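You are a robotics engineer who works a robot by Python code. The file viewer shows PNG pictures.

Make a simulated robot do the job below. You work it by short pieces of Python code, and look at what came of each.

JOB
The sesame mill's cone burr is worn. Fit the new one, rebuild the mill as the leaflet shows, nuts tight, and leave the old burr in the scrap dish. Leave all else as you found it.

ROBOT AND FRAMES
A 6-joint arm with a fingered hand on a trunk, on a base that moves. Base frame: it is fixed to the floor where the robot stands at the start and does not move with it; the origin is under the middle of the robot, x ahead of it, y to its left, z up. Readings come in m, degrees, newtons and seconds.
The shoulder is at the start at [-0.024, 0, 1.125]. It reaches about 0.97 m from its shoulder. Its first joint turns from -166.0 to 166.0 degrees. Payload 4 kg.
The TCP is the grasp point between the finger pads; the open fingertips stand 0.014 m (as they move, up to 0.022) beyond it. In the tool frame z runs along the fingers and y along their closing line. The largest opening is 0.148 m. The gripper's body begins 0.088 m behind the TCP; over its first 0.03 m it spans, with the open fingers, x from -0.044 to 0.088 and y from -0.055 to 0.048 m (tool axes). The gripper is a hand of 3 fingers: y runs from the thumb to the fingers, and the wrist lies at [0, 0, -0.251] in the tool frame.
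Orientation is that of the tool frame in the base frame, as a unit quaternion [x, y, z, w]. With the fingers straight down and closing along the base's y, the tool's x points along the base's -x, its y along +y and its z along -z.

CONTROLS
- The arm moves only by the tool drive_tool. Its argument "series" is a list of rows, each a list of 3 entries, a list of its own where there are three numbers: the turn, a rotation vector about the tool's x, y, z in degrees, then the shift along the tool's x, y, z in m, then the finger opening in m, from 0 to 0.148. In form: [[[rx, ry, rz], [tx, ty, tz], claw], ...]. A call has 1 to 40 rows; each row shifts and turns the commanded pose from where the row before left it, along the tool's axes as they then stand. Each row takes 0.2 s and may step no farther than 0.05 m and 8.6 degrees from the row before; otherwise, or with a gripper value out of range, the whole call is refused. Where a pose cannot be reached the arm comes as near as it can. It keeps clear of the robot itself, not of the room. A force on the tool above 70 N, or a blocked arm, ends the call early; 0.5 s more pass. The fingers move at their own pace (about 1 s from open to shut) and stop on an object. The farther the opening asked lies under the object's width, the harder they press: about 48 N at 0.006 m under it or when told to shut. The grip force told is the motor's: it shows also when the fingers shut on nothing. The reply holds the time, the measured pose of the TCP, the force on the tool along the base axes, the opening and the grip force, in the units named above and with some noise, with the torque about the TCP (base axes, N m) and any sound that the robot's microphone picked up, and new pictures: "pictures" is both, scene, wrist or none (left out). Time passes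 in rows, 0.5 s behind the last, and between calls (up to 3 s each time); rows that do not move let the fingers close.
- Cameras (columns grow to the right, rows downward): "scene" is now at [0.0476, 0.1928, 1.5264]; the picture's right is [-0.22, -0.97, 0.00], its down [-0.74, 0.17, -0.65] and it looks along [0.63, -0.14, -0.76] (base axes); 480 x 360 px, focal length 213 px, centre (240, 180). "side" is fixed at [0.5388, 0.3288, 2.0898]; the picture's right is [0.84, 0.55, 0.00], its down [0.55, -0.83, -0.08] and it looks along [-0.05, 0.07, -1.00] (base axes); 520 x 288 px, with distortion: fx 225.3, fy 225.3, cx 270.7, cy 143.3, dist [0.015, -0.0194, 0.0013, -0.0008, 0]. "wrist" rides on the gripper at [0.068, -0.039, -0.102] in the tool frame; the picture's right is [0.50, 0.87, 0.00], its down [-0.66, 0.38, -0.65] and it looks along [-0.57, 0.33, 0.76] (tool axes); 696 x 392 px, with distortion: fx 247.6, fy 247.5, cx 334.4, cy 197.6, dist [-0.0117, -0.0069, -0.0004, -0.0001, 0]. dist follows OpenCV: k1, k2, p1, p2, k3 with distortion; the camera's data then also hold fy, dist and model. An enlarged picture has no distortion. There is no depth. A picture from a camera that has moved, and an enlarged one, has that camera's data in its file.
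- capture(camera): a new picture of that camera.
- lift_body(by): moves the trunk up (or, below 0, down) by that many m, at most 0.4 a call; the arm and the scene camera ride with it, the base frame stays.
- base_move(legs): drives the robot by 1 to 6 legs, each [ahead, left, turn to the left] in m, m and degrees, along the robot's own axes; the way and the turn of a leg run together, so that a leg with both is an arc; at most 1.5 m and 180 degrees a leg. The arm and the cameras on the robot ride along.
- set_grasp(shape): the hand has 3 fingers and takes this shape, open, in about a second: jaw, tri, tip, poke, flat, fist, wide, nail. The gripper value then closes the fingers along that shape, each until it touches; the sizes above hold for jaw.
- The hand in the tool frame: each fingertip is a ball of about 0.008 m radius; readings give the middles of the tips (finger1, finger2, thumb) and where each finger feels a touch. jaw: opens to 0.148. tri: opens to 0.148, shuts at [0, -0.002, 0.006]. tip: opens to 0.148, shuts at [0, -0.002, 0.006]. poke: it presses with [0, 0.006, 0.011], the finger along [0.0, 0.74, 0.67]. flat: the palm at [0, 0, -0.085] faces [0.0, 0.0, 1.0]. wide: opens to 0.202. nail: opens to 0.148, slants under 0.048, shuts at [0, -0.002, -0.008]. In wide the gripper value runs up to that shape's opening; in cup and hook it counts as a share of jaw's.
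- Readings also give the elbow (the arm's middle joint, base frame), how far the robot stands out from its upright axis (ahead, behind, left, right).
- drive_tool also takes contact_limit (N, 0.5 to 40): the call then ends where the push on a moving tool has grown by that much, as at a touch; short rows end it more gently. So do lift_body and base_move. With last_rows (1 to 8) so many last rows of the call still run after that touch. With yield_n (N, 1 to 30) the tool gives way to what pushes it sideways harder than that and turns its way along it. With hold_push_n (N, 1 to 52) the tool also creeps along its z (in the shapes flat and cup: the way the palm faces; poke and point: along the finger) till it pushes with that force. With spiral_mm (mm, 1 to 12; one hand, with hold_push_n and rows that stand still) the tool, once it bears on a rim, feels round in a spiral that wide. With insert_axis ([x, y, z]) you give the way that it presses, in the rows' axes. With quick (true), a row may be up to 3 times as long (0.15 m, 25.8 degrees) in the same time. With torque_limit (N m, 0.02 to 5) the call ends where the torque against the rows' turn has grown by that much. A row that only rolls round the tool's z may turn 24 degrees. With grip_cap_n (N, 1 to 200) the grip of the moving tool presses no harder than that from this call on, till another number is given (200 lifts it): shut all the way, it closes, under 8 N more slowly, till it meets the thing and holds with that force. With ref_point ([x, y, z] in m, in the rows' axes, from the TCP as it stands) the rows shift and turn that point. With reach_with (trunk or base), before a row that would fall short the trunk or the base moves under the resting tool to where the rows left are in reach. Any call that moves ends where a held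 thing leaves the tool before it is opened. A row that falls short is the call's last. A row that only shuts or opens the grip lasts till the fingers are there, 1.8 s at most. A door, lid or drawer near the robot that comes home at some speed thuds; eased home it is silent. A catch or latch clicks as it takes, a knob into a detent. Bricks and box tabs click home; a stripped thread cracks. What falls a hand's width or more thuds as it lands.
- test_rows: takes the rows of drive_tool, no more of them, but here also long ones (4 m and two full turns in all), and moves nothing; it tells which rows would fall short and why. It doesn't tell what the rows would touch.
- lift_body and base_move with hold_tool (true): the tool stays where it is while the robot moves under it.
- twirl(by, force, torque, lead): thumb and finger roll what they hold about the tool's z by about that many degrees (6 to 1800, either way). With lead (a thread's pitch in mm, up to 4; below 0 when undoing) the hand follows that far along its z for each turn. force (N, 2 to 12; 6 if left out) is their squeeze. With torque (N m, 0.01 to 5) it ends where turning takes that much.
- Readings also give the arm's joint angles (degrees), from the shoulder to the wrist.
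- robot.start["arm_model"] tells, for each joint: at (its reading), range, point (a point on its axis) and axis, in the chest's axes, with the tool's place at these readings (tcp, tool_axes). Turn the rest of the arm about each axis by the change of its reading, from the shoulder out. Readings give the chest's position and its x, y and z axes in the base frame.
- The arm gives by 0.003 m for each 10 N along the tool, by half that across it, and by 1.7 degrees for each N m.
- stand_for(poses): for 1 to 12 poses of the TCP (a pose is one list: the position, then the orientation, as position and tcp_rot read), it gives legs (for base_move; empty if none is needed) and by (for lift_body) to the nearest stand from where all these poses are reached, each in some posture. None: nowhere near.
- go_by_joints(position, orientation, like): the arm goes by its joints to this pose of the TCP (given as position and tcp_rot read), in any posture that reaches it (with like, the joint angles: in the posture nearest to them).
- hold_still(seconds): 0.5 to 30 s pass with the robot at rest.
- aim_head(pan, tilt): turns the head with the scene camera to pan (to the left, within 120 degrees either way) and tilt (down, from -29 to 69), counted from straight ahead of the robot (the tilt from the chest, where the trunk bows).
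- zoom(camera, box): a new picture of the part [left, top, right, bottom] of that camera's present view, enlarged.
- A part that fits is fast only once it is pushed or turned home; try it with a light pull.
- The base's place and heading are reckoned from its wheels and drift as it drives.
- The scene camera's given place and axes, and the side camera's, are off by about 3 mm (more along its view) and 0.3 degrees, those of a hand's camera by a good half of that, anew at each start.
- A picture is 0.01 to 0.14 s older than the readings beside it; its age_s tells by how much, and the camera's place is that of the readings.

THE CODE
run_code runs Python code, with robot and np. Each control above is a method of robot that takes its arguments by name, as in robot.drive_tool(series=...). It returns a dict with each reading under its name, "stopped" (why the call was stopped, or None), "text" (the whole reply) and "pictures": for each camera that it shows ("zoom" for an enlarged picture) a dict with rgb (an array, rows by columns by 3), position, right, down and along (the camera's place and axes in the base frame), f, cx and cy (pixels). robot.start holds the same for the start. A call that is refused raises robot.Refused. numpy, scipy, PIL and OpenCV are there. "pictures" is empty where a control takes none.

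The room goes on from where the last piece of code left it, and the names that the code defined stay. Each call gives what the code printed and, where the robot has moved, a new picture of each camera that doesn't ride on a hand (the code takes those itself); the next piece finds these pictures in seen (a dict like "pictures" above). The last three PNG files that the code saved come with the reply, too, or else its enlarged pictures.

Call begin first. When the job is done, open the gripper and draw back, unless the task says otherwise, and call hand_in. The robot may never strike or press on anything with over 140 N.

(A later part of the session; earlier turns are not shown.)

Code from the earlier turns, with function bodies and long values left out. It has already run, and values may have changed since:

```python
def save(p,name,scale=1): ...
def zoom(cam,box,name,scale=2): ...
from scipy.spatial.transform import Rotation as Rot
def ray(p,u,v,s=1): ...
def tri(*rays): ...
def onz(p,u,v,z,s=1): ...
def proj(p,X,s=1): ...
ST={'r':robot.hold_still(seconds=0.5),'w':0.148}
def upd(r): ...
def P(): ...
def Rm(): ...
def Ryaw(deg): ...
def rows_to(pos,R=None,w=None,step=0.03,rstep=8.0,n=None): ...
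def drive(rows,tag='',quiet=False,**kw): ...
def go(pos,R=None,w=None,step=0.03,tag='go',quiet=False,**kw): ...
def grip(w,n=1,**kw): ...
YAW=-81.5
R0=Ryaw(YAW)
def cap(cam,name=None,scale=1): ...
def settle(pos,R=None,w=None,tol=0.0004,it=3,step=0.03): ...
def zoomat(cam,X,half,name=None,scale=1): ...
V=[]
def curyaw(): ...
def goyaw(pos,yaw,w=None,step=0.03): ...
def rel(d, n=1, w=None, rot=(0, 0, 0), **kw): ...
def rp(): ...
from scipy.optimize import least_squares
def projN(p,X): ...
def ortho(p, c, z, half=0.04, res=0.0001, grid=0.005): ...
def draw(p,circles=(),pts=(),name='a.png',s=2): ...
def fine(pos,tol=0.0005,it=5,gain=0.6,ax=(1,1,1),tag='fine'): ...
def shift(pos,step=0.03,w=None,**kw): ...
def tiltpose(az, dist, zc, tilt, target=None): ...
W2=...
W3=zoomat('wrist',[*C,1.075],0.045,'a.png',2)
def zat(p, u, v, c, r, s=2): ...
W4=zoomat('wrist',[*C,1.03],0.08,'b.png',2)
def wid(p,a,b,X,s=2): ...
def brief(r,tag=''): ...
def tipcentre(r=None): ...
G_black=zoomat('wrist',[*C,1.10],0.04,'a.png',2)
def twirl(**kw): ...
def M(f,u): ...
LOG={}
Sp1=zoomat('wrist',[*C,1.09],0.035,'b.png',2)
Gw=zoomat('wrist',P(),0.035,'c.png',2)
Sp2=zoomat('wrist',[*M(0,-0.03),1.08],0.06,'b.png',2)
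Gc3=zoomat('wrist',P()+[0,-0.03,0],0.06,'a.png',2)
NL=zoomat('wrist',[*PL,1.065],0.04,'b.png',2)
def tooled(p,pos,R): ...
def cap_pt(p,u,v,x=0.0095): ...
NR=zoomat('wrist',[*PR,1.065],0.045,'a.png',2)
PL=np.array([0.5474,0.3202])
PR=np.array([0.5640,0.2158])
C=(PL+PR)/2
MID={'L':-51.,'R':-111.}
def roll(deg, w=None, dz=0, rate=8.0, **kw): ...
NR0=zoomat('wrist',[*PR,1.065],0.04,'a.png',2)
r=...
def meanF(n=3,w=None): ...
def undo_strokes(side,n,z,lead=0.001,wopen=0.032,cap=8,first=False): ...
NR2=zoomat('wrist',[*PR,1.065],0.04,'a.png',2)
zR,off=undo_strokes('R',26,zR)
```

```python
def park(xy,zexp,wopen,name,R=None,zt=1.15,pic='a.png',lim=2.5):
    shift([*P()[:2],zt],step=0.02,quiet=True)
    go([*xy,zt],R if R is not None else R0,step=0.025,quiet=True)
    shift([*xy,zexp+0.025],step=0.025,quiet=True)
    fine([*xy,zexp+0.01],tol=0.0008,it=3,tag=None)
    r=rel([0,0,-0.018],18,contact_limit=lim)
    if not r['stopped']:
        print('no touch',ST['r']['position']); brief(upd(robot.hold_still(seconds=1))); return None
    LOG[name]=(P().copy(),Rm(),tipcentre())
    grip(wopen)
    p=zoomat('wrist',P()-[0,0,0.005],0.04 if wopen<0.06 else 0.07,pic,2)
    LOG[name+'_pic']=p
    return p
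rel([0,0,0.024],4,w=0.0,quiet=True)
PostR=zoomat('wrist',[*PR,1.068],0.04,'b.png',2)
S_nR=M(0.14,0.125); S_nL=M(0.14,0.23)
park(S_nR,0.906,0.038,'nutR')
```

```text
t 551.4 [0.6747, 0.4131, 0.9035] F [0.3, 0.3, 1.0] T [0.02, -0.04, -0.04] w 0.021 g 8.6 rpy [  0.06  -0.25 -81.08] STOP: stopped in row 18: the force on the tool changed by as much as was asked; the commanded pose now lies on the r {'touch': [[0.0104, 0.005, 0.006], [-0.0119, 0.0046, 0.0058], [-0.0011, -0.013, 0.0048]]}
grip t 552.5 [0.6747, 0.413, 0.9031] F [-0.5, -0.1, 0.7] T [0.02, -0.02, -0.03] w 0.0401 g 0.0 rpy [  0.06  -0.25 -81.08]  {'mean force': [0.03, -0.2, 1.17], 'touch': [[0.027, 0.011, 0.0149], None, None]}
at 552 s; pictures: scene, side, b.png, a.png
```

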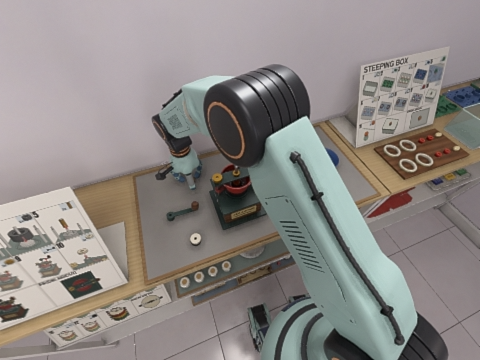

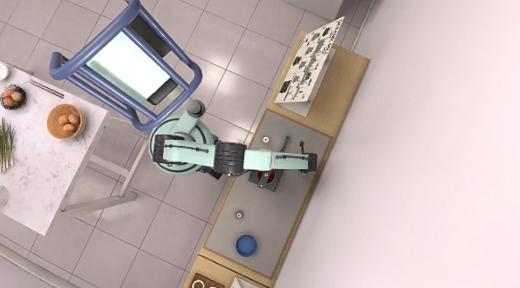

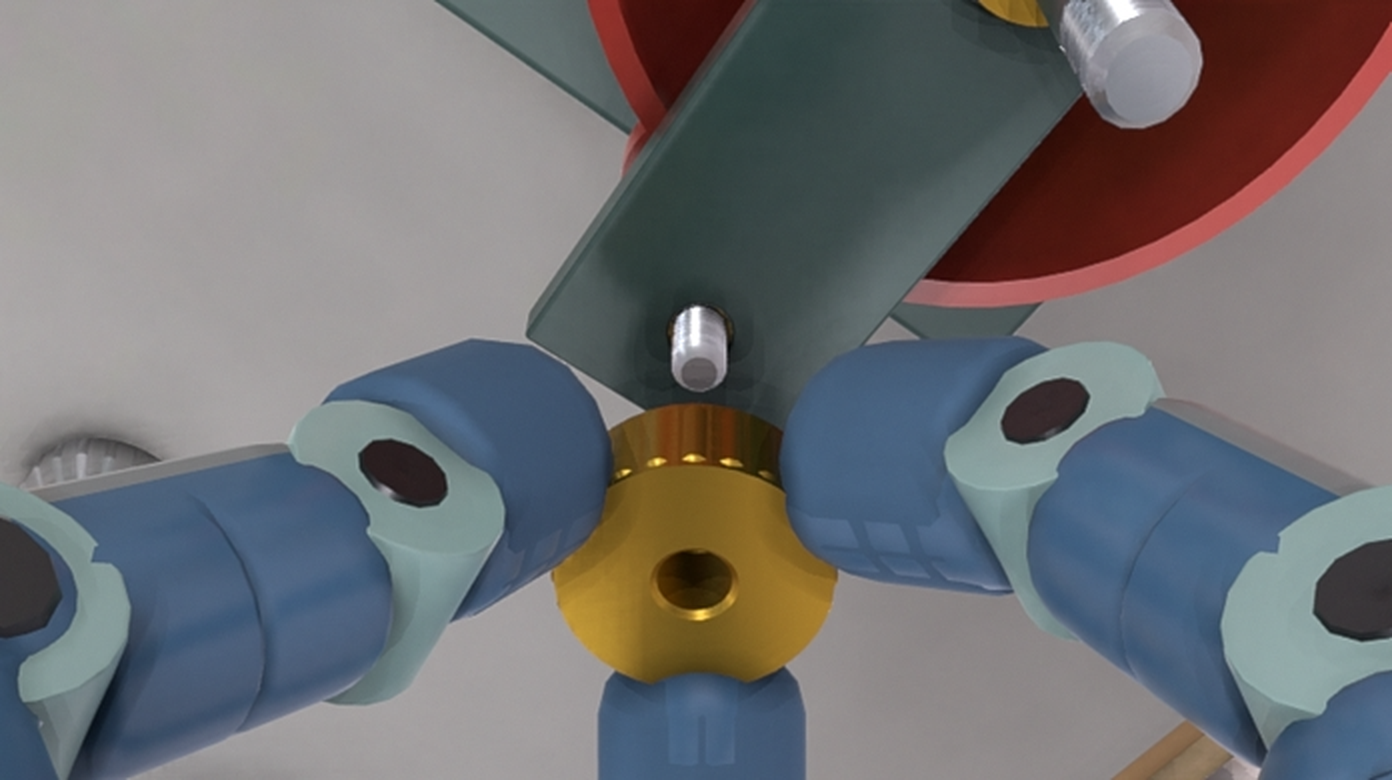

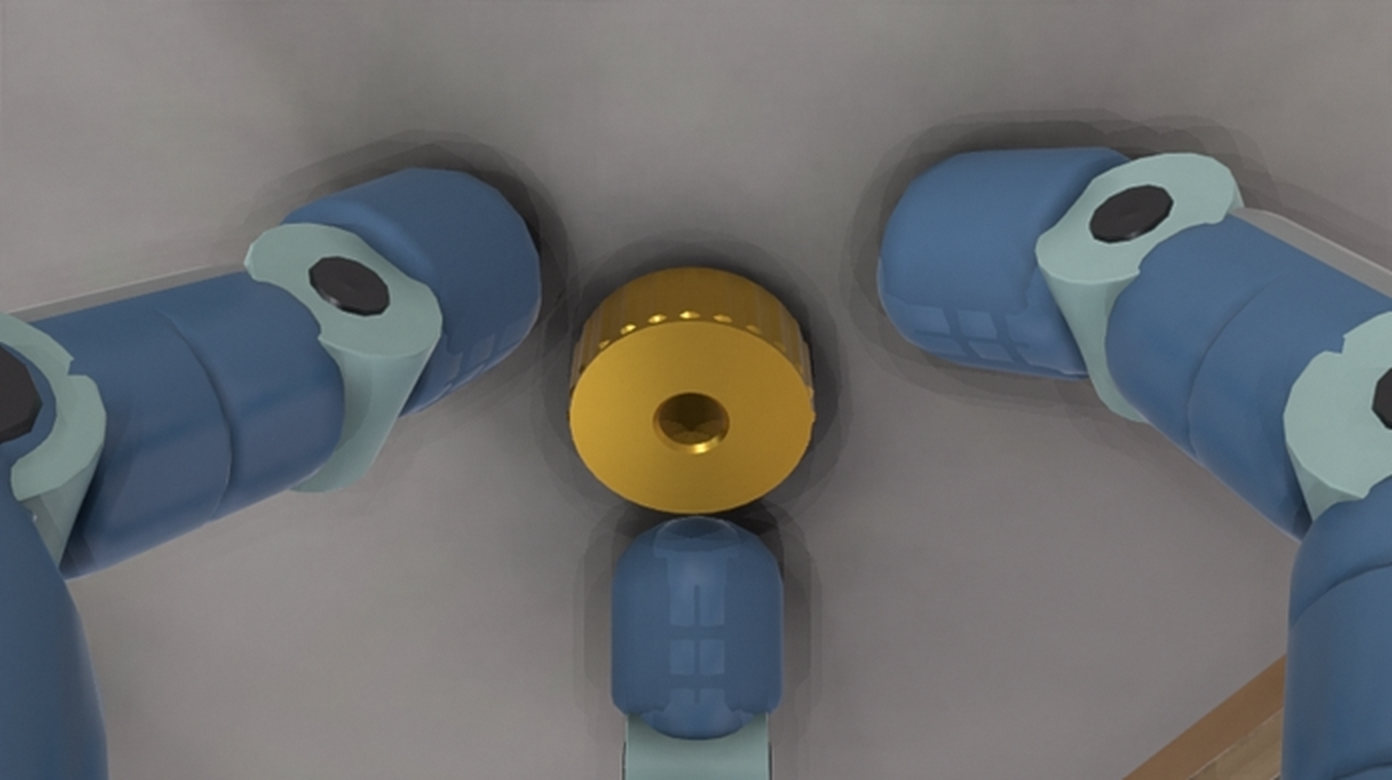

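```python
def up(z=1.15):
    rel([0,0,0.024],3,quiet=True); shift([*P()[:2],z],quiet=True)
up()
go([*PL,1.15],Ryaw(MID['L']-25),0.036,quiet=True); shift([*PL,1.115],quiet=True); fine([*PL,1.11],tag=None)
shift([*PL,1.08],step=0.01,contact_limit=4); fine([*PL,1.075],tag=None)
shift([*PL,1.069],step=0.003,contact_limit=4); fine([*PL,1.069])
r=grip(0.0,grip_cap_n=6); print(r['fingertips'],tipcentre())
grip(0.0,2,grip_cap_n=20)
for i in range(14):
    r=roll(1.5,0.0,quiet=True); print(i,r['position'],r['contact_force'],r['ft_torque'],r['gripper_width'],r['grip_force'],r.get('sound'),round(curyaw(),1))
NL1=zoomat('wrist',[*PL,1.065],0.04,'a.png',2)
```

```text
t 562.0 [0.5474, 0.3195, 1.0808] F [-0.2, 0.3, 0.6] T [0.01, 0.0, -0.01] w 0.0357 g 0.0 rpy [  0.05  -0.25 -76.1 ]  
 t 565.8 [0.546, 0.3193, 1.0686] F [-0.1, 0.3, -0.8] T [-0.05, 0.0, 0.01] w 0.0357 g 0.0 rpy [  0.05  -0.25 -76.1 ]  
fine t 567.6 [0.5482, 0.3208, 1.0691] F [0.4, 0.9, 0.5] T [0.01, -0.01, 0.01] w 0.0357 g 0.1 rpy [  0.05  -0.25 -76.1 ]  
grip t 568.7 [0.5482, 0.3205, 1.0689] F [-1.6, -0.9, 0.2] T [0.02, -0.01, -0.02] w 0.0204 g 3.9 rpy [  0.05  -0.25 -76.1 ]  {'mean force': [-0.31, 0.15, 0.1], 'touch': [[0.0138, 0.0064, 0.0055], [-0.0086, 0.0064, 0.0062], [0.0004, -0.013, 0.0056]]}
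[[0.0173, 0.0098, 0.0057], [-0.014, 0.0076, 0.0063], [0.0001, -0.0186, 0.0054]] (array([ 0.0023, -0.0005,  0.0058]), np.float64(0.01821028180354508), array([0.5472, 0.3226, 1.0631]))
grip t 569.4 [0.5463, 0.3207, 1.0671] F [0.3, -0.7, -0.3] T [0.0, 0.02, -0.02] w 0.0199 g 13.6 rpy [  0.05  -0.25 -76.1 ]  {'mean force': [-1.16, -0.51, -0.07], 'touch': [[0.0117, 0.0074, 0.0047], [-0.0074, 0.0063, 0.0052], [0.0002, -0.012, 0.0058]]}
0 [0.5464, 0.3207, 1.067] [-0.3, -1.0, -0.3] [-0.02, -0.01, -0.08] 0.0199 14.1 None -74.7
1 [0.5464, 0.3207, 1.067] [-0.1, -0.2, -1.3] [0.02, 0.02, -0.06] 0.0199 14.1 None -73.3
2 [0.5465, 0.3207, 1.067] [0.4, -0.2, 0.1] [0.04, 0.02, -0.05] 0.0199 14.0 None -71.8
3 [0.5466, 0.3208, 1.067] [0.8, 0.3, 0.4] [0.02, -0.01, -0.04] 0.0199 14.5 None -70.4
4 [0.548, 0.3197, 1.0679] [0.8, 0.4, -0.8] [0.04, 0.01, -0.02] 0.0199 14.2 None -68.8
5 [0.5481, 0.3197, 1.0679] [0.1, 0.5, -0.6] [0.01, 0.02, -0.01] 0.0199 14.1 None -67.6
6 [0.5482, 0.3196, 1.0679] [0.2, -0.3, 0.2] [0.0, 0.02, -0.04] 0.0199 13.9 None -65.9
7 [0.5482, 0.3197, 1.0678] [1.0, -0.4, -0.4] [-0.05, 0.01, -0.01] 0.0201 14.4 None -64.2
8 [0.5481, 0.3196, 1.0678] [3.2, -0.2, 0.1] [0.01, -0.02, -0.06] 0.0201 20.2 None -62.7
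9 [0.548, 0.3196, 1.0679] [3.1, -0.6, -1.0] [-0.01, 0.0, -0.02] 0.02 20.1 None -61.1
10 [0.5482, 0.3196, 1.0678] [1.9, 0.8, -0.5] [0.04, 0.04, -0.02] 0.02 13.8 None -59.7
11 [0.5483, 0.3197, 1.0682] [0.3, 0.6, -0.3] [0.0, 0.01, -0.03] 0.0197 14.3 None -58.2
12 [0.5483, 0.3198, 1.0681] [-0.7, -0.3, -0.3] [0.02, 0.01, -0.04] 0.0197 14.1 None -56.7
13 [0.5484, 0.3199, 1.068] [-0.4, -0.6, 0.4] [-0.02, 0.01, -0.02] 0.0197 14.2 None -55.3
at 576 s; pictures: scene, side, a.png
```

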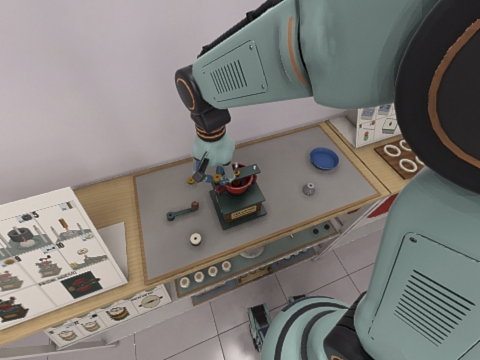

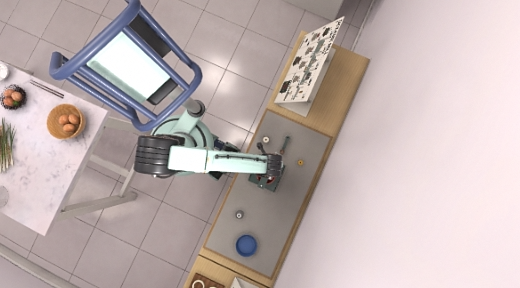

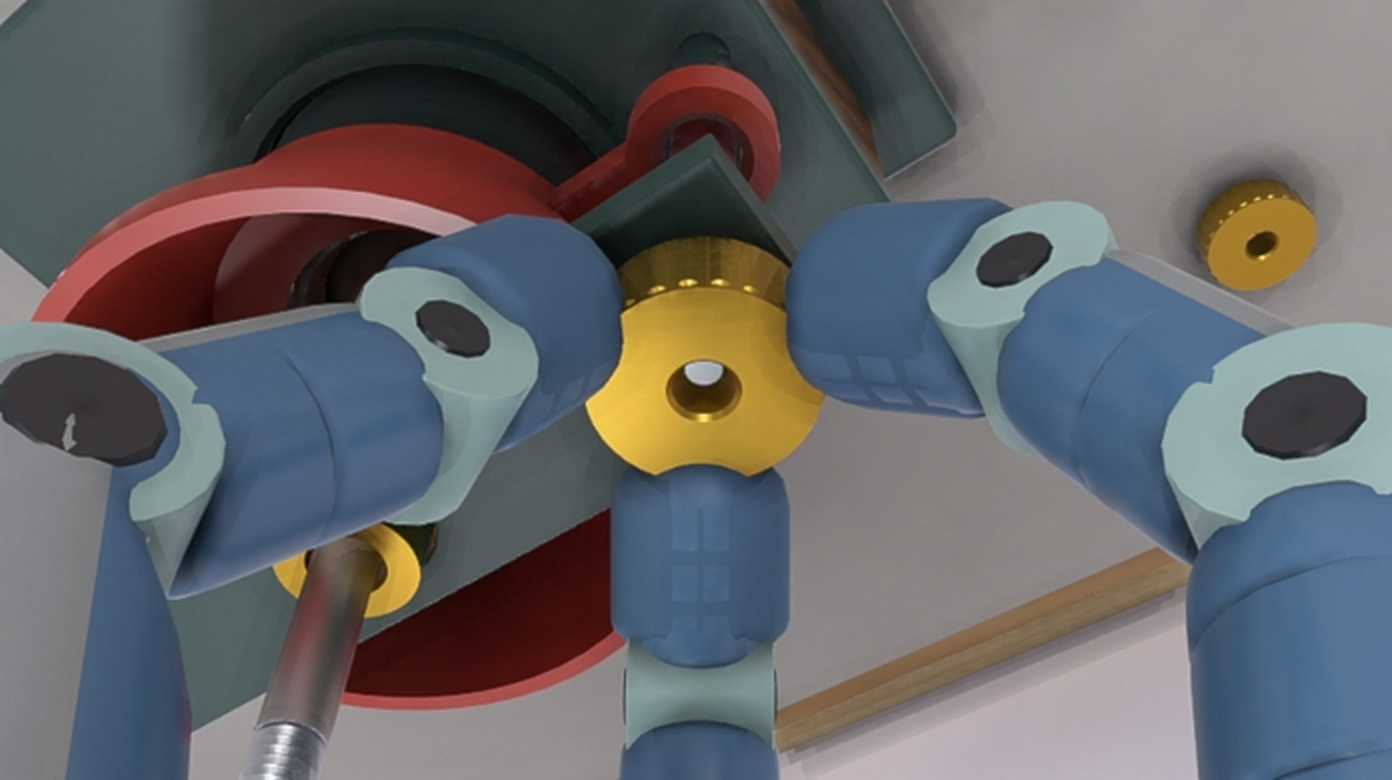

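```python
PL=np.array([0.5474,0.3207])
zL,off=undo_strokes('L',27,1.069)
print(zL,off)
NL3=zoomat('wrist',[*PL,1.068],0.04,'a.png',2)
```

```text
0 z 1.069 T -0.04 F [ 0.02 -0.07  0.17] pull [ 0.21  1.67 -4.1 ] dz 0.0014 w 0.0189 
1 z 1.0701 T -0.04 F [0.76 1.24 1.44] pull [ 0.67  2.06 -2.21] dz 0.0008 w 0.0179 
2 z 1.0697 T -0.04 F [2.48 0.77 0.48] pull [ 1.12  2.54 -3.38] dz 0.0006 w 0.0196 
3 z 1.0685 T 0.0 F [ 2.43  2.17 -0.12] pull [ 2.15  0.88 -4.44] dz 0.002 w 0.0191 
4 z 1.0692 T -0.03 F [ 0.76  2.83 -0.1 ] pull [ 0.2   2.97 -4.35] dz 0.0009 w 0.019 
5 z 1.0691 T -0.04 F [2.2  0.82 0.13] pull [ 0.23  0.18 -4.93] dz 0.0011 w 0.0196 
6 z 1.0695 T -0.03 F [2.93 2.68 0.34] pull [ 1.43  2.66 -3.98] dz 0.0011 w 0.0206 
7 z 1.0699 T -0.04 F [0.12 3.14 0.13] pull [ 0.4   3.37 -3.96] dz 0.0009 w 0.0189 
8 z 1.0702 T 0.02 F [-0.45  0.07  0.03] pull [ 0.16  1.96 -3.52] dz 0.0014 w 0.0208 
9 z 1.0711 T -0.04 F [0.66 2.92 0.16] pull [ 2.43  2.69 -3.82] dz -0.0003 w 0.0192 
10 z 1.0704 T -0.02 F [1.69 5.25 0.34] pull [ 2.1   4.72 -3.85] dz 0.0009 w 0.0216 
11 z 1.0712 T -0.03 F [ 0.46  3.06 -0.27] pull [ 0.47  3.14 -5.56] dz 0.0006 w 0.0205 
12 z 1.0712 T 0.01 F [1.88 0.25 0.13] pull [ 0.54  2.48 -4.41] dz -0.0002 w 0.0201 
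13 z 1.0714 T -0.03 F [0.82 3.09 0.05] pull [ 0.98  3.18 -1.46] dz 0.0003 w 0.0189 
14 z 1.0724 T -0.02 F [0.67 3.07 1.24] pull [ 0.14  0.77 -3.1 ] dz 0.0006 w 0.0192 
15 z 1.0706 T -0.05 F [ 0.77  3.1  -0.05] pull [ 0.39  2.55 -3.93] dz 0.0018 w 0.0192 
16 z 1.0718 T -0.02 F [ 0.91  3.23 -0.11] pull [ 2.29  2.52 -4.68] dz 0.0005 w 0.0213 
17 z 1.0723 T -0.03 F [3.55 4.59 0.35] pull [ 1.63  3.58 -3.62] dz -0.0004 w 0.0194 
18 z 1.0726 T -0.08 F [0.82 3.46 0.03] pull [ 0.12  2.69 -4.2 ] dz 0.001 w 0.0191 
19 z 1.0726 T -0.03 F [0.59 3.02 0.06] pull [ 0.05  1.07 -4.23] dz 0.0007 w 0.0218 
20 z 1.0714 T -0.02 F [-2.3   2.93  0.19] pull [-1.55  2.1  -0.72] dz 0.0027 w 0.02 
  more [ 0.07 -0.05 -0.53] 0.0033999999999998476 0.0214
1.0731999999999995 True
at 770 s; pictures: scene, side, a.png
```

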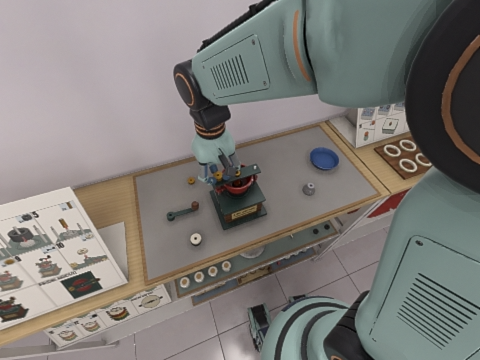

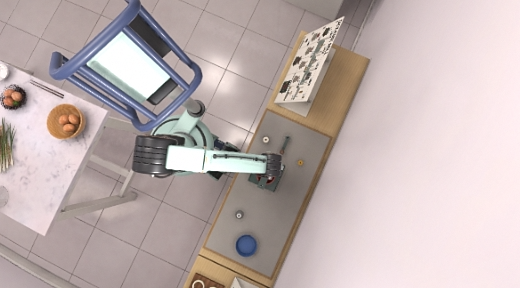

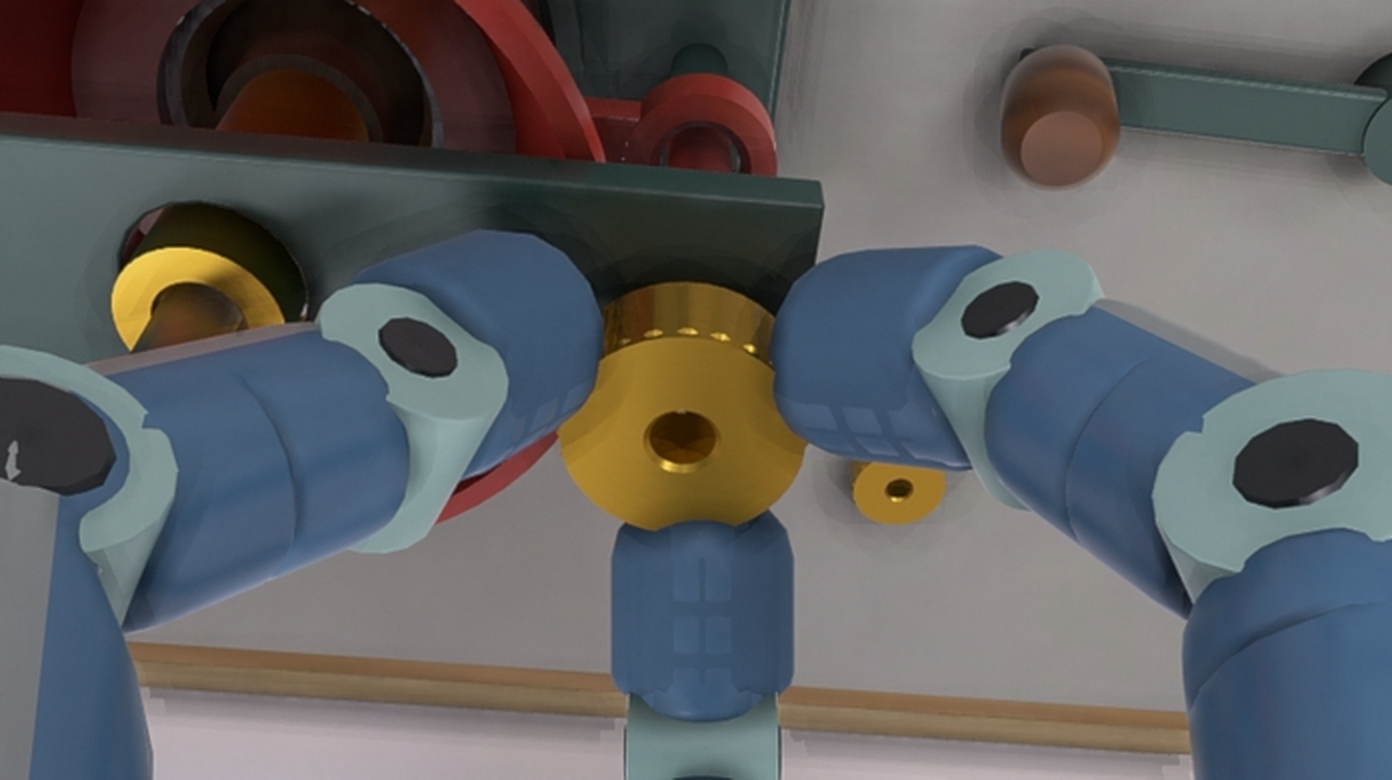

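```python
rel([0,0,0.024],4,w=0.0,quiet=True)
PostL=zoomat('wrist',[*PL,1.068],0.04,None,2)
park(S_nL,0.906,0.038,'nutL',pic=None)
up()
CAL=[]
goyaw([*C,1.15],YAW+60,0.12)
for i,(yaw,z) in enumerate([(YAW+110,1.15),(YAW-10,1.15),(YAW-130,1.15)]):
    goyaw([*C,z],yaw,0.12); robot.hold_still(seconds=0.5); upd(robot.hold_still(seconds=0.5))
    CAL.append((zoomat('wrist',[*C,1.07],0.055,'abc'[i]+'.png',2),P().copy(),Rm()))
    brief(ST['r'])
```

```text
t 782.7 [0.6572, 0.5181, 0.905] F [0.4, -0.6, 0.2] T [-0.06, 0.03, 0.03] w 0.022 g 6.2 rpy [  0.13  -0.5  -81.4 ] STOP: stopped in row 15: the force on the tool changed by as much as was asked; the commanded pose now lies on the r {'touch': [[0.0102, 0.0035, 0.0067], [-0.0088, 0.0045, 0.0066], [0.001, -0.0154, 0.0062]]}
grip t 783.8 [0.6573, 0.518, 0.9048] F [-0.3, 0.6, 0.7] T [0.0, -0.04, 0.0] w 0.038 g 0.0 rpy [  0.13  -0.5  -81.4 ]  {'mean force': [0.07, 0.21, 0.3]}
 t 792.0 [0.555, 0.2693, 1.1485] F [-0.3, 0.6, -0.3] T [0.01, 0.0, -0.01] w 0.1186 g 0.1 rpy [ 0.19 -0.17 28.6 ]  {'mean force': [-0.27, 0.28, 0.04]}
 t 796.5 [0.5546, 0.2674, 1.1515] F [0.6, 0.7, 0.5] T [0.01, 0.0, 0.0] w 0.1186 g 0.0 rpy [ -0.16  -0.33 -91.62]  {'mean force': [0.04, -0.1, 0.08]}
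 t 800.8 [0.5568, 0.2681, 1.1488] F [-0.5, -0.4, 0.4] T [0.02, 0.0, -0.01] w 0.1186 g 0.0 rpy [ -0.03   0.11 148.42]  {'mean force': [0.03, 0.46, -0.1]}
at 801 s; pictures: scene, side, a.png, b.png, c.png
```

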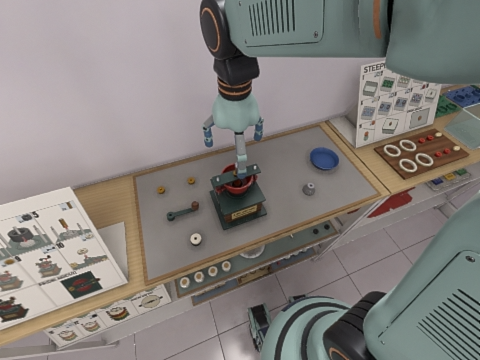

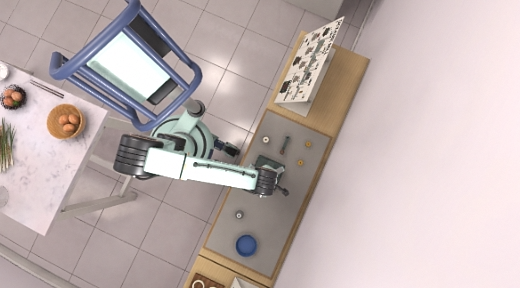

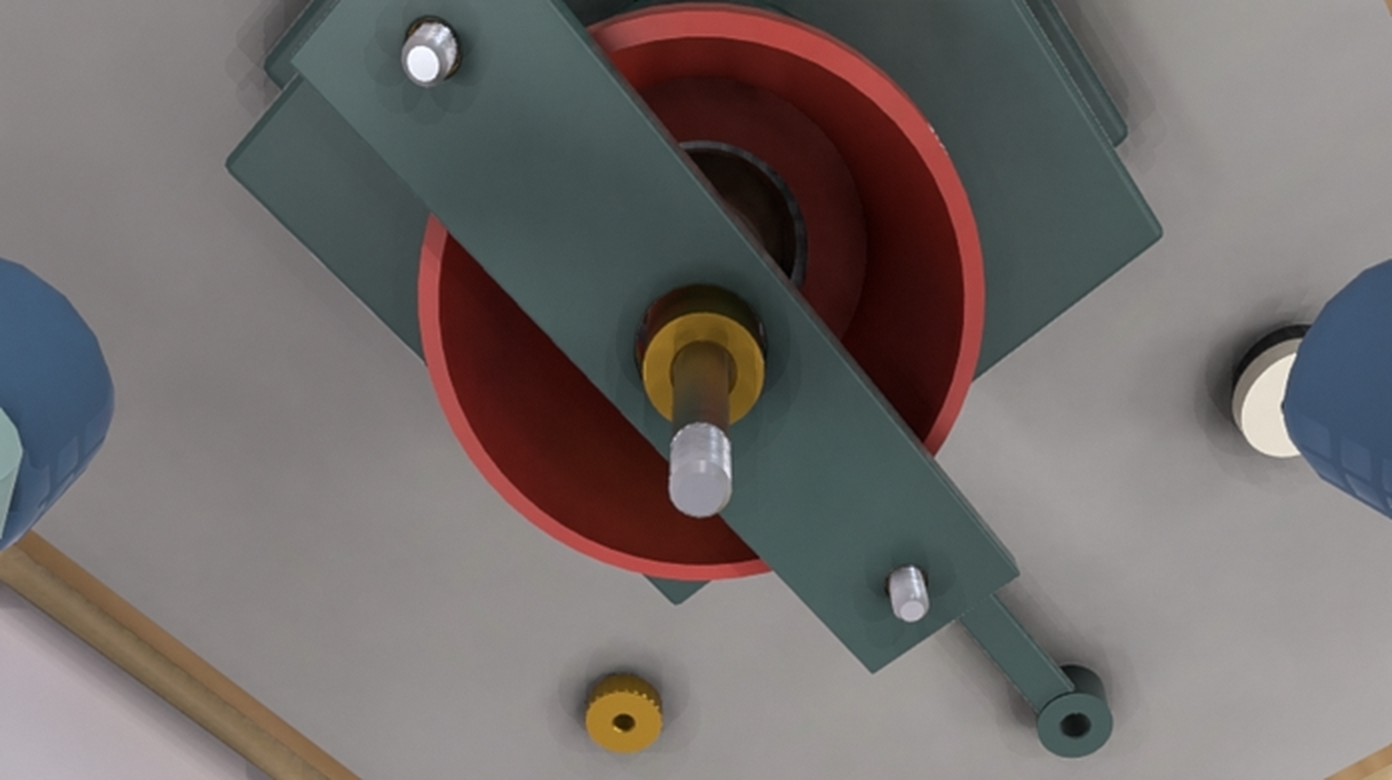

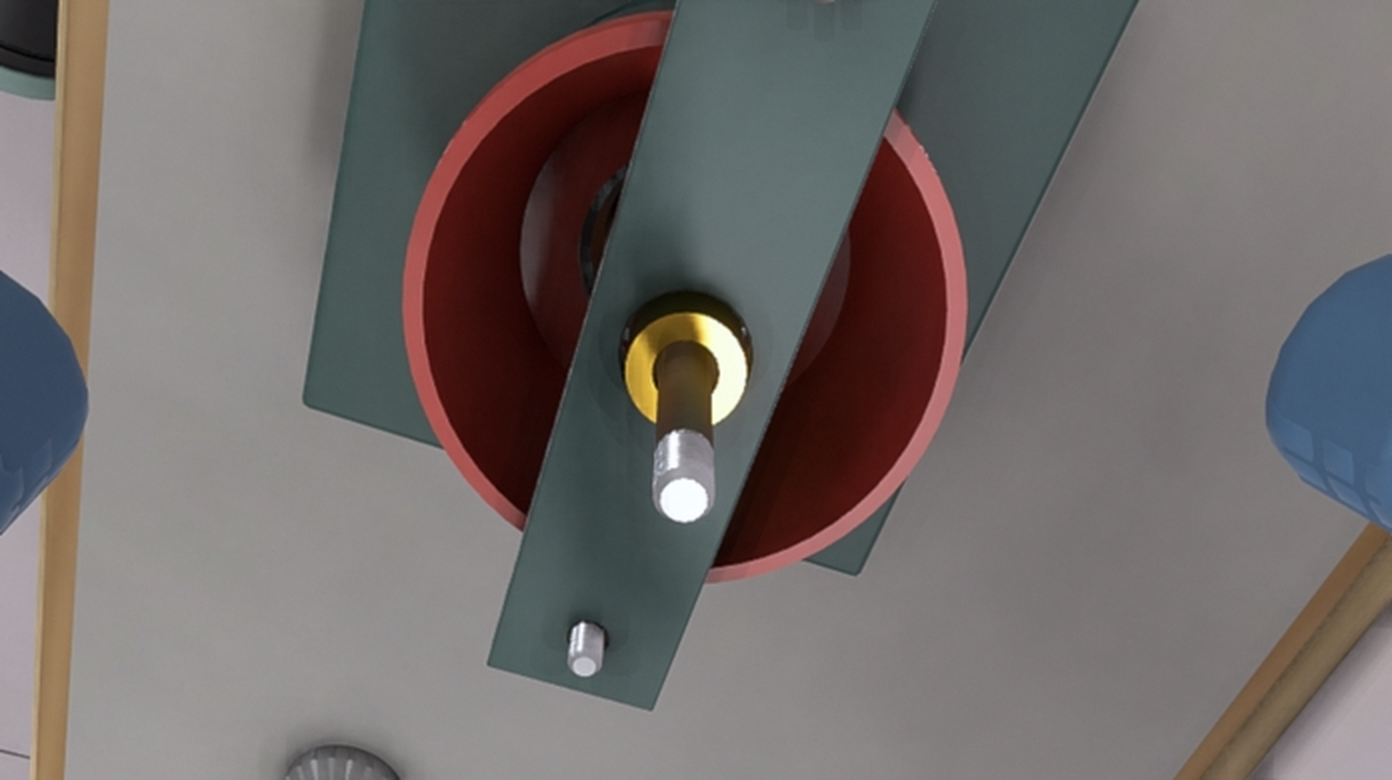

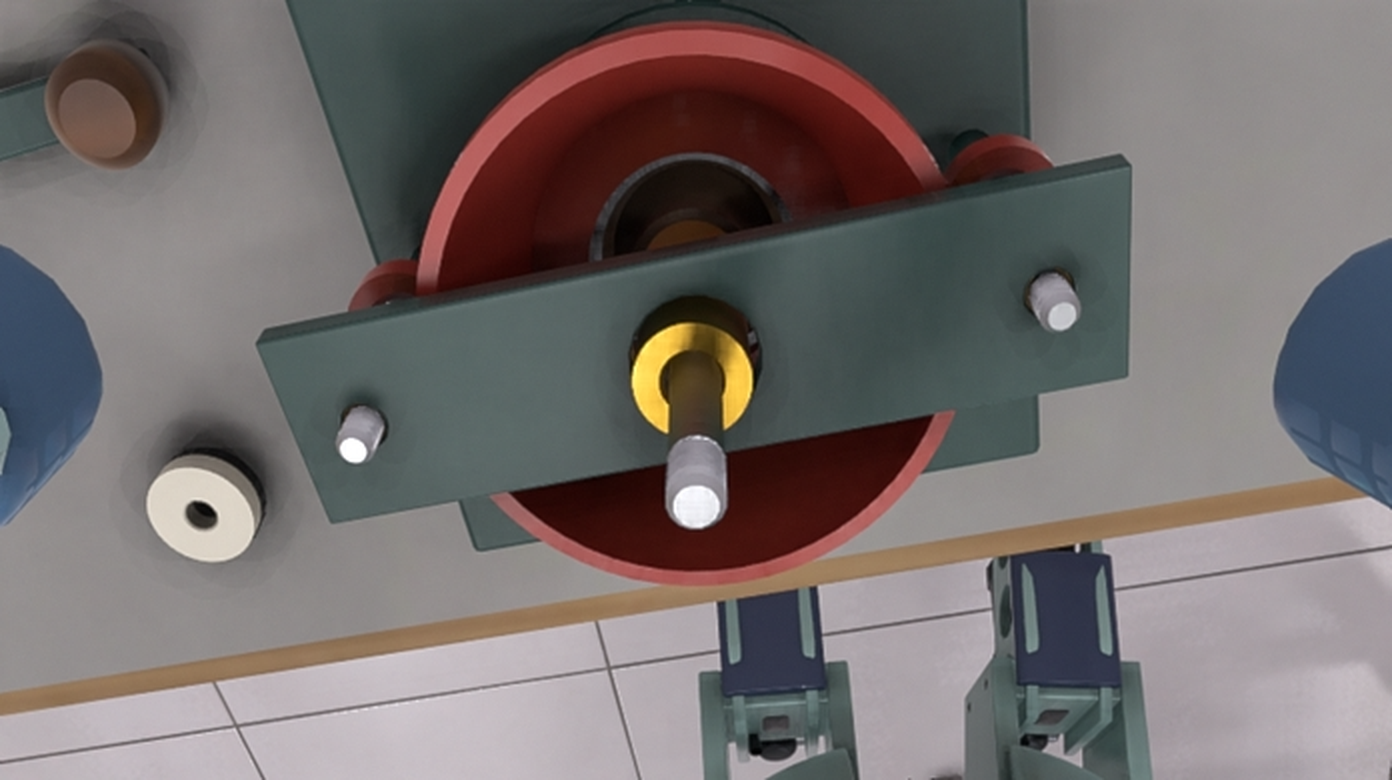

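```python
c0,c1,c2=[c[0] for c in CAL]
OBS=[(c0,{'S':(700,492),'R':(422,65),'L':(911,610),'bLF':(1019,573),'bLB':(874,672),'bRB':(291,63),'dBR':(226,165),'dFL':(1162,235)}),
(c1,{'S':(684,499),'R':(584,666),'bRF':(487,664),'bRB':(653,710),'dFR':(304,402),'dBR':(859,574)}),
(c2,{'S':(696,505),'L':(353,449),'R':(1062,316),'bLB':(257,346),'bLF':(331,522),'bRB':(1131,167),'bRF':(1128,376),'dFL':(477,550),'dFR':(1038,451)}),
(Sp1,{'S':(710,460)}),(Gw,{'S':(704,450)}),(Sp2,{'S':(869,378),'L':(1191,72)}),(Gc3,{'S':(883,168)}),(NR,{'S':(1220,297),'R':(695,400),'bRF':(546,306),'bRB':(826,499)}),(NR0,{'S':(303,88)}),(NL,{'L':(707,366),'bLB':(885,298),'dBL':(1104,219)}),(PostR,{'R':(699,374),'S':(1147,82),'bRF':(527,336)}),(NR2,{'S':(1202,146)}),
(V[0],{'N':(680,484),'S':(679,476),'L':(803,580),'dBR':(340,170),'dFL':(997,342)}),(V[1],{'N':(686,459),'S':(684,452),'L':(549,557),'dBL':(362,308),'dFR':(1028,190)}),(V[2],{'N':(707,499),'S':(706,493),'L':(862,144),'dFR':(401,351),'dBL':(1052,169)}),(G_black,{'N':(691,411),'S':(692,399)}),(W3,{'N':(703,620),'bLB':(1234,44),'bRF':(270,333)}),(W4,{'N':(710,739),'dFR':(280,215)})]
names=sorted({k for _,o in OBS for k in o})
def corr(p,x):
    B=np.array([p['right'],p['down'],p['along']]).T
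    Bn=B@Rot.from_rotvec(x[:3]).as_matrix()
    q=dict(p); q['position']=p['position']+B@x[3:6]; q['right'],q['down'],q['along']=Bn.T; return q
X0=np.array([tri(*[ray(p,*o[n],2) for p,o in OBS if n in o])[0] for n in names])
def res(x):
    X=dict(zip(names,x[6:].reshape(-1,3))); out=[]
    for p,o in OBS:
        q=corr(p,x)
        for n,uv in o.items():
            oo,d=ray(q,*uv,2); out+=list(np.cross(X[n]-oo,d)/0.0005)
    out+=list(x[:3]/np.radians(0.3))+list(x[3:6]/0.002)
    out+=[(X['N'][2]-1.102)/0.0007]+[(X[k][2]-1.0522)/0.0015 for k in('bLF','bLB','bRF','bRB')]
    return np.array(out)
sol=least_squares(res,np.r_[np.zeros(6),X0.ravel()],loss='soft_l1')
XC=sol.x[:6]; PT=dict(zip(names,sol.x[6:].reshape(-1,3)))
print(np.degrees(XC[:3]),XC[3:],'rms',np.sqrt((sol.fun**2).mean()),np.sqrt((res(np.r_[np.zeros(6),X0.ravel()])**2).mean()))
for n,x0 in zip(names,X0): print(n,PT[n],x0)
for p,o in OBS:
    if 'S' in o: print(((onz(corr(p,XC),*o['S'],PT['S'][2],2)-PT['S'])*1000).round(1))
```

```text
[ 0.0589 -0.0299  0.1217] [ 0.0004 -0.0007 -0.0011] rms 2.6283072220915105 2.2202551558655284
L [0.5467 0.3214 1.062 ] [0.5467 0.3207 1.0646]
N [0.5548 0.268  1.1016] [0.5546 0.268  1.1027]
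R [0.5637 0.2154 1.0616] [0.5635 0.2158 1.0646]
S [0.5552 0.2684 1.0992] [0.5551 0.268  1.101 ]
bLB [0.5595 0.3356 1.0524] [0.5592 0.3351 1.054 ]
bLF [0.5289 0.3307 1.0516] [0.5294 0.3298 1.0547]
bRB [0.5812 0.2071 1.0533] [0.5808 0.2135 1.0622]
bRF [0.5503 0.2011 1.0517] [0.5502 0.2011 1.0533]
dBL [0.6094 0.3421 0.9756] [0.6082 0.3413 0.9795]
dBR [0.6291 0.215  0.9773] [0.6277 0.216  0.9826]
dFL [0.4809 0.3219 0.9774] [0.4824 0.3209 0.9822]
dFR [0.5009 0.1932 0.9755] [0.5012 0.1939 0.9781]
[-0.4 -0.1  0. ]
[-1.  -0.4  0. ]
[0.3 0.4 0. ]
[0.7 0.9 0. ]
[ 0.5 -0.2  0. ]
[0.4 0.5 0. ]
[1.  0.3 0. ]
[ 0.2 -0.6  0. ]
[ 0.8 -0.2  0. ]
[-0.4  0.4  0. ]
[-0.8  0.4  0. ]
[-0.1  0.1  0. ]
[ 0.2 -0.3  0. ]
[-0.  -1.1  0. ]
[-1.2 -1.   0. ]
at 801 s; pictures: none, as the robot has not moved
```

```python
C=np.array([0.5552,0.2684]); PL=np.array([0.5467,0.3214]); PR=np.array([0.5637,0.2154])
U=(PL-PR)/np.linalg.norm(PL-PR); F=np.array([U[1],-U[0]]); F3=np.array([*F,0]);U3=np.array([*U,0])
YAW=np.degrees(np.arctan2(F[1],F[0]))-90; R0=Ryaw(YAW); print(YAW)
def cc(p): return corr(p,XC)
def fitcirc(obs,c0,r0):
    def f(x):
        out=[]
        for p,pts in obs:
            for uv in pts:
                X=onz(cc(p),*uv,x[2],2); out.append(np.linalg.norm(X[:2]-x[:2])-x[3])
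        return np.array(out)*1000
    s=least_squares(f,[*c0,r0],x_scale=0.001); return s.x,s.fun.round(1)
print('outer',fitcirc([(c0,[(418,300),(986,300),(700,581),(500,497),(925,452)]),(c1,[(403,295),(967,300),(740,581),(500,513),(900,480)]),(c2,[(700,586),(550,540),(900,480)]),(W4,[(690,367),(476,455)]),(W3,[(315,160),(660,-2)])],[*C,1.046],0.043))
print('inner',fitcirc([(c0,[(439,300),(964,300),(700,564),(700,37)]),(c1,[(424,295),(946,300),(720,568)]),(c2,[(700,572),(695,54)]),(W4,[(690,376),(492,455)]),(W3,[(341,160)])],[*C,1.046],0.04))
print(zat(cc(W2),888,140,PT['bLF'],0),zat(cc(W2),888,178,PT['bLF'],0),zat(cc(W4),911,309,PT['bLF'],0),zat(cc(W4),911,338,PT['bLF'],0))
```

```text
-80.888642955216
outer (array([0.5549, 0.2681, 1.0464, 0.0433]), array([ 0. ,  0.9,  0.9,  0.6, -1.1,  1.2, -0.2,  0.4,  0.5, -0.9,  0. , -0.5, -2.5, -1. ,  0.5,  0.3,  0.7]))
inner (array([0.5548, 0.268 , 1.047 , 0.0405]), array([-0.4,  0.2,  0.1, -0.2,  0.7, -0.5, -0.3, -0.5,  0.9, -0.3,  0.3, -0. ]))
1.0477085872371639 1.0534626001995115 1.047450871332603 1.0525436228017455
at 801 s; pictures: none, as the robot has not moved
```

```python
GB=M(0.0075,0.0195)
goyaw([*GB,1.13],YAW,0.053); go([*GB,1.125],R0,quiet=True); fine([*GB,1.12])
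shift([*GB,1.075],step=0.01,contact_limit=4); fine([*GB,1.068],it=7)
print(ST['r']['fingertips'])
def tipsM():
    T=P()+Rm().apply(np.array(ST['r']['fingertips'])); d=T[:,:2]-C
    return np.c_[d@F,d@U,T[:,2],np.linalg.norm(d,axis=1)]
print(tipsM())
zoomat('wrist',[*GB,1.05],0.055,'a.png',2)
zoomat('scene',[*GB,1.06],0.06,'b.png',2)
```

```text
fine t 807.5 [0.5582, 0.2888, 1.1208] F [0.1, 0.0, 0.2] T [-0.02, -0.01, -0.04] w 0.0522 g 0.0 rpy [ -0.09  -0.07 -80.76]  
 t 809.9 [0.5607, 0.2881, 1.0734] F [-0.5, -0.1, -0.2] T [0.0, -0.02, 0.0] w 0.0522 g 0.1 rpy [ -0.09  -0.07 -80.76]  
fine t 812.9 [0.5587, 0.2885, 1.0681] F [-0.5, 0.5, 0.0] T [-0.02, 0.03, 0.01] w 0.0522 g 0.1 rpy [ -0.09  -0.07 -80.76]  
[[0.0301, 0.0168, 0.0058], [-0.0285, 0.0168, 0.006], [-0.0003, -0.0344, 0.0057]]
[[ 0.0234  0.0494  1.0622  0.0547]
 [ 0.0235 -0.0092  1.0621  0.0252]
 [-0.0278  0.0189  1.0625  0.0336]]
at 813 s; pictures: scene, side, a.png, b.png
```

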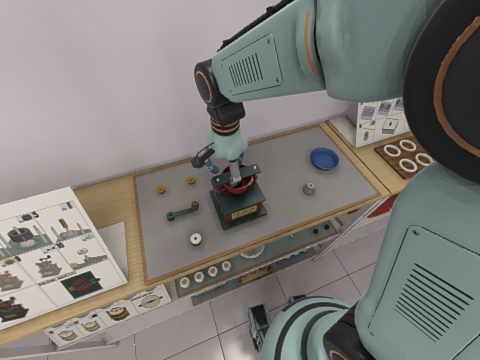

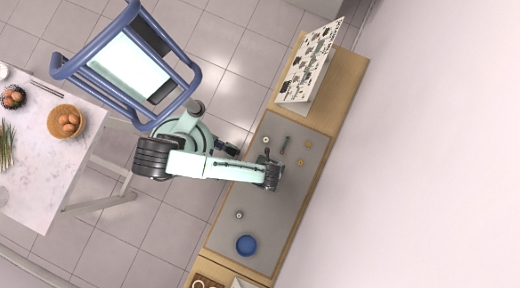

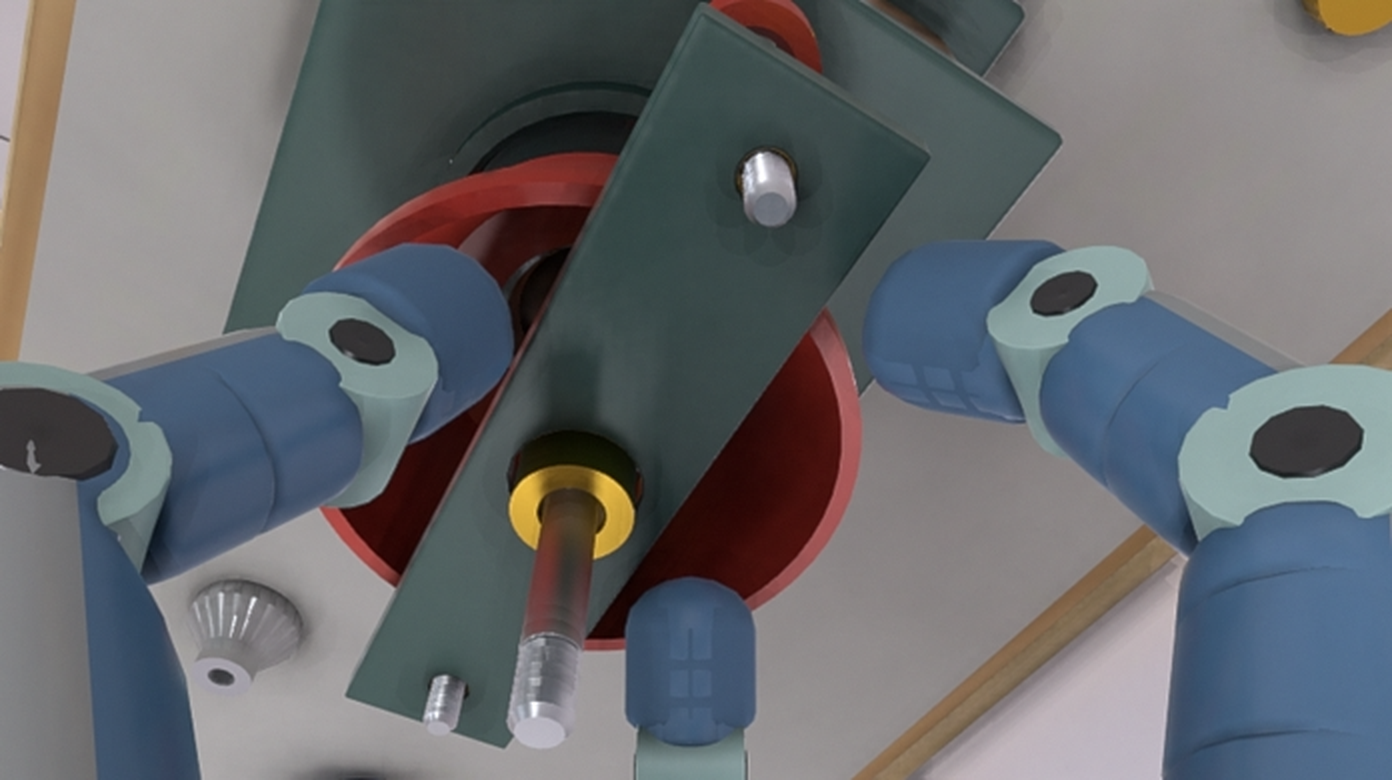

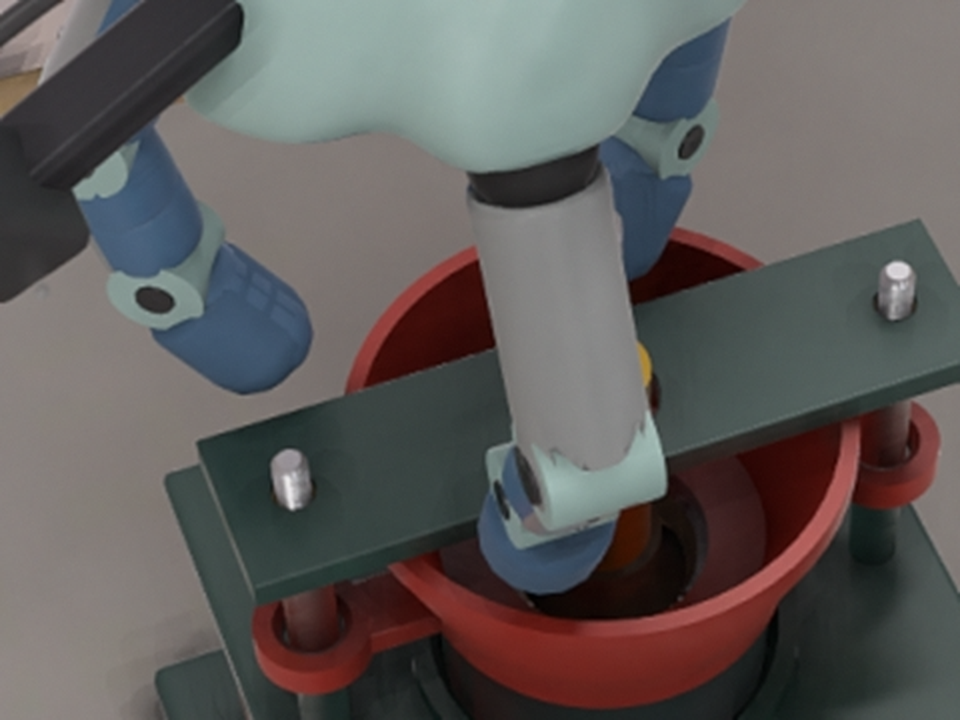

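```python
rel(0.0012*F3,quiet=True)
r=shift([*P()[:2],1.0565],step=0.002,contact_limit=3); print(tipsM())
fine([*GB,1.0563],it=4); print(tipsM())
r=grip(0.0,grip_cap_n=6); print(tipsM())
r=grip(0.0,2,grip_cap_n=14); print(tipsM())
LOG['bridge_grasp']=(P().copy(),Rm())
GBp=zoomat('wrist',[*GB,1.05],0.055,'a.png',2)
```

```text
t 815.0 [0.5615, 0.2898, 1.0547] F [0.4, -0.1, 0.1] T [-0.03, 0.05, -0.01] w 0.052 g 0.1 rpy [ -0.09  -0.07 -80.76]  
[[ 0.0263  0.0503  1.0488  0.0567]
 [ 0.0265 -0.0083  1.0487  0.0277]
 [-0.0248  0.0197  1.0491  0.0317]]
fine t 816.7 [0.5608, 0.291, 1.0561] F [0.3, 0.6, 0.2] T [0.03, -0.01, -0.02] w 0.0516 g 0.0 rpy [ -0.09  -0.07 -80.76]  
[[ 0.0258  0.0516  1.0502  0.0577]
 [ 0.026  -0.007   1.0501  0.0269]
 [-0.0253  0.021   1.0505  0.0329]]
grip t 817.8 [0.5611, 0.2909, 1.0561] F [0.6, -0.2, 0.3] T [-0.04, -0.01, 0.01] w 0.0448 g 3.5 rpy [ -0.09  -0.07 -80.76]  {'mean force': [0.05, -0.09, 0.07], 'touch': [None, [-0.0213, 0.0059, 0.007], [-0.0009, -0.026, 0.0065]]}
[[ 0.0237  0.0467  1.0499  0.0524]
 [ 0.0222  0.0003  1.0493  0.0222]
 [-0.024   0.0218  1.0501  0.0324]]
grip t 818.7 [0.5598, 0.2908, 1.057] F [1.3, 2.7, 3.2] T [0.03, -0.06, 0.05] w 0.0384 g 13.7 rpy [  0.09   0.07 -80.76]  {'mean force': [0.84, 1.51, 0.89], 'touch': [[0.0178, 0.0094, 0.0102], [-0.0076, 0.007, 0.0071], [-0.0002, -0.0254, 0.0066]]}
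[[ 0.0201  0.039   1.0529  0.0439]
 [ 0.0197  0.0132  1.0554  0.0237]
 [-0.0219  0.021   1.0519  0.0304]]
at 819 s; pictures: scene, side, a.png
```

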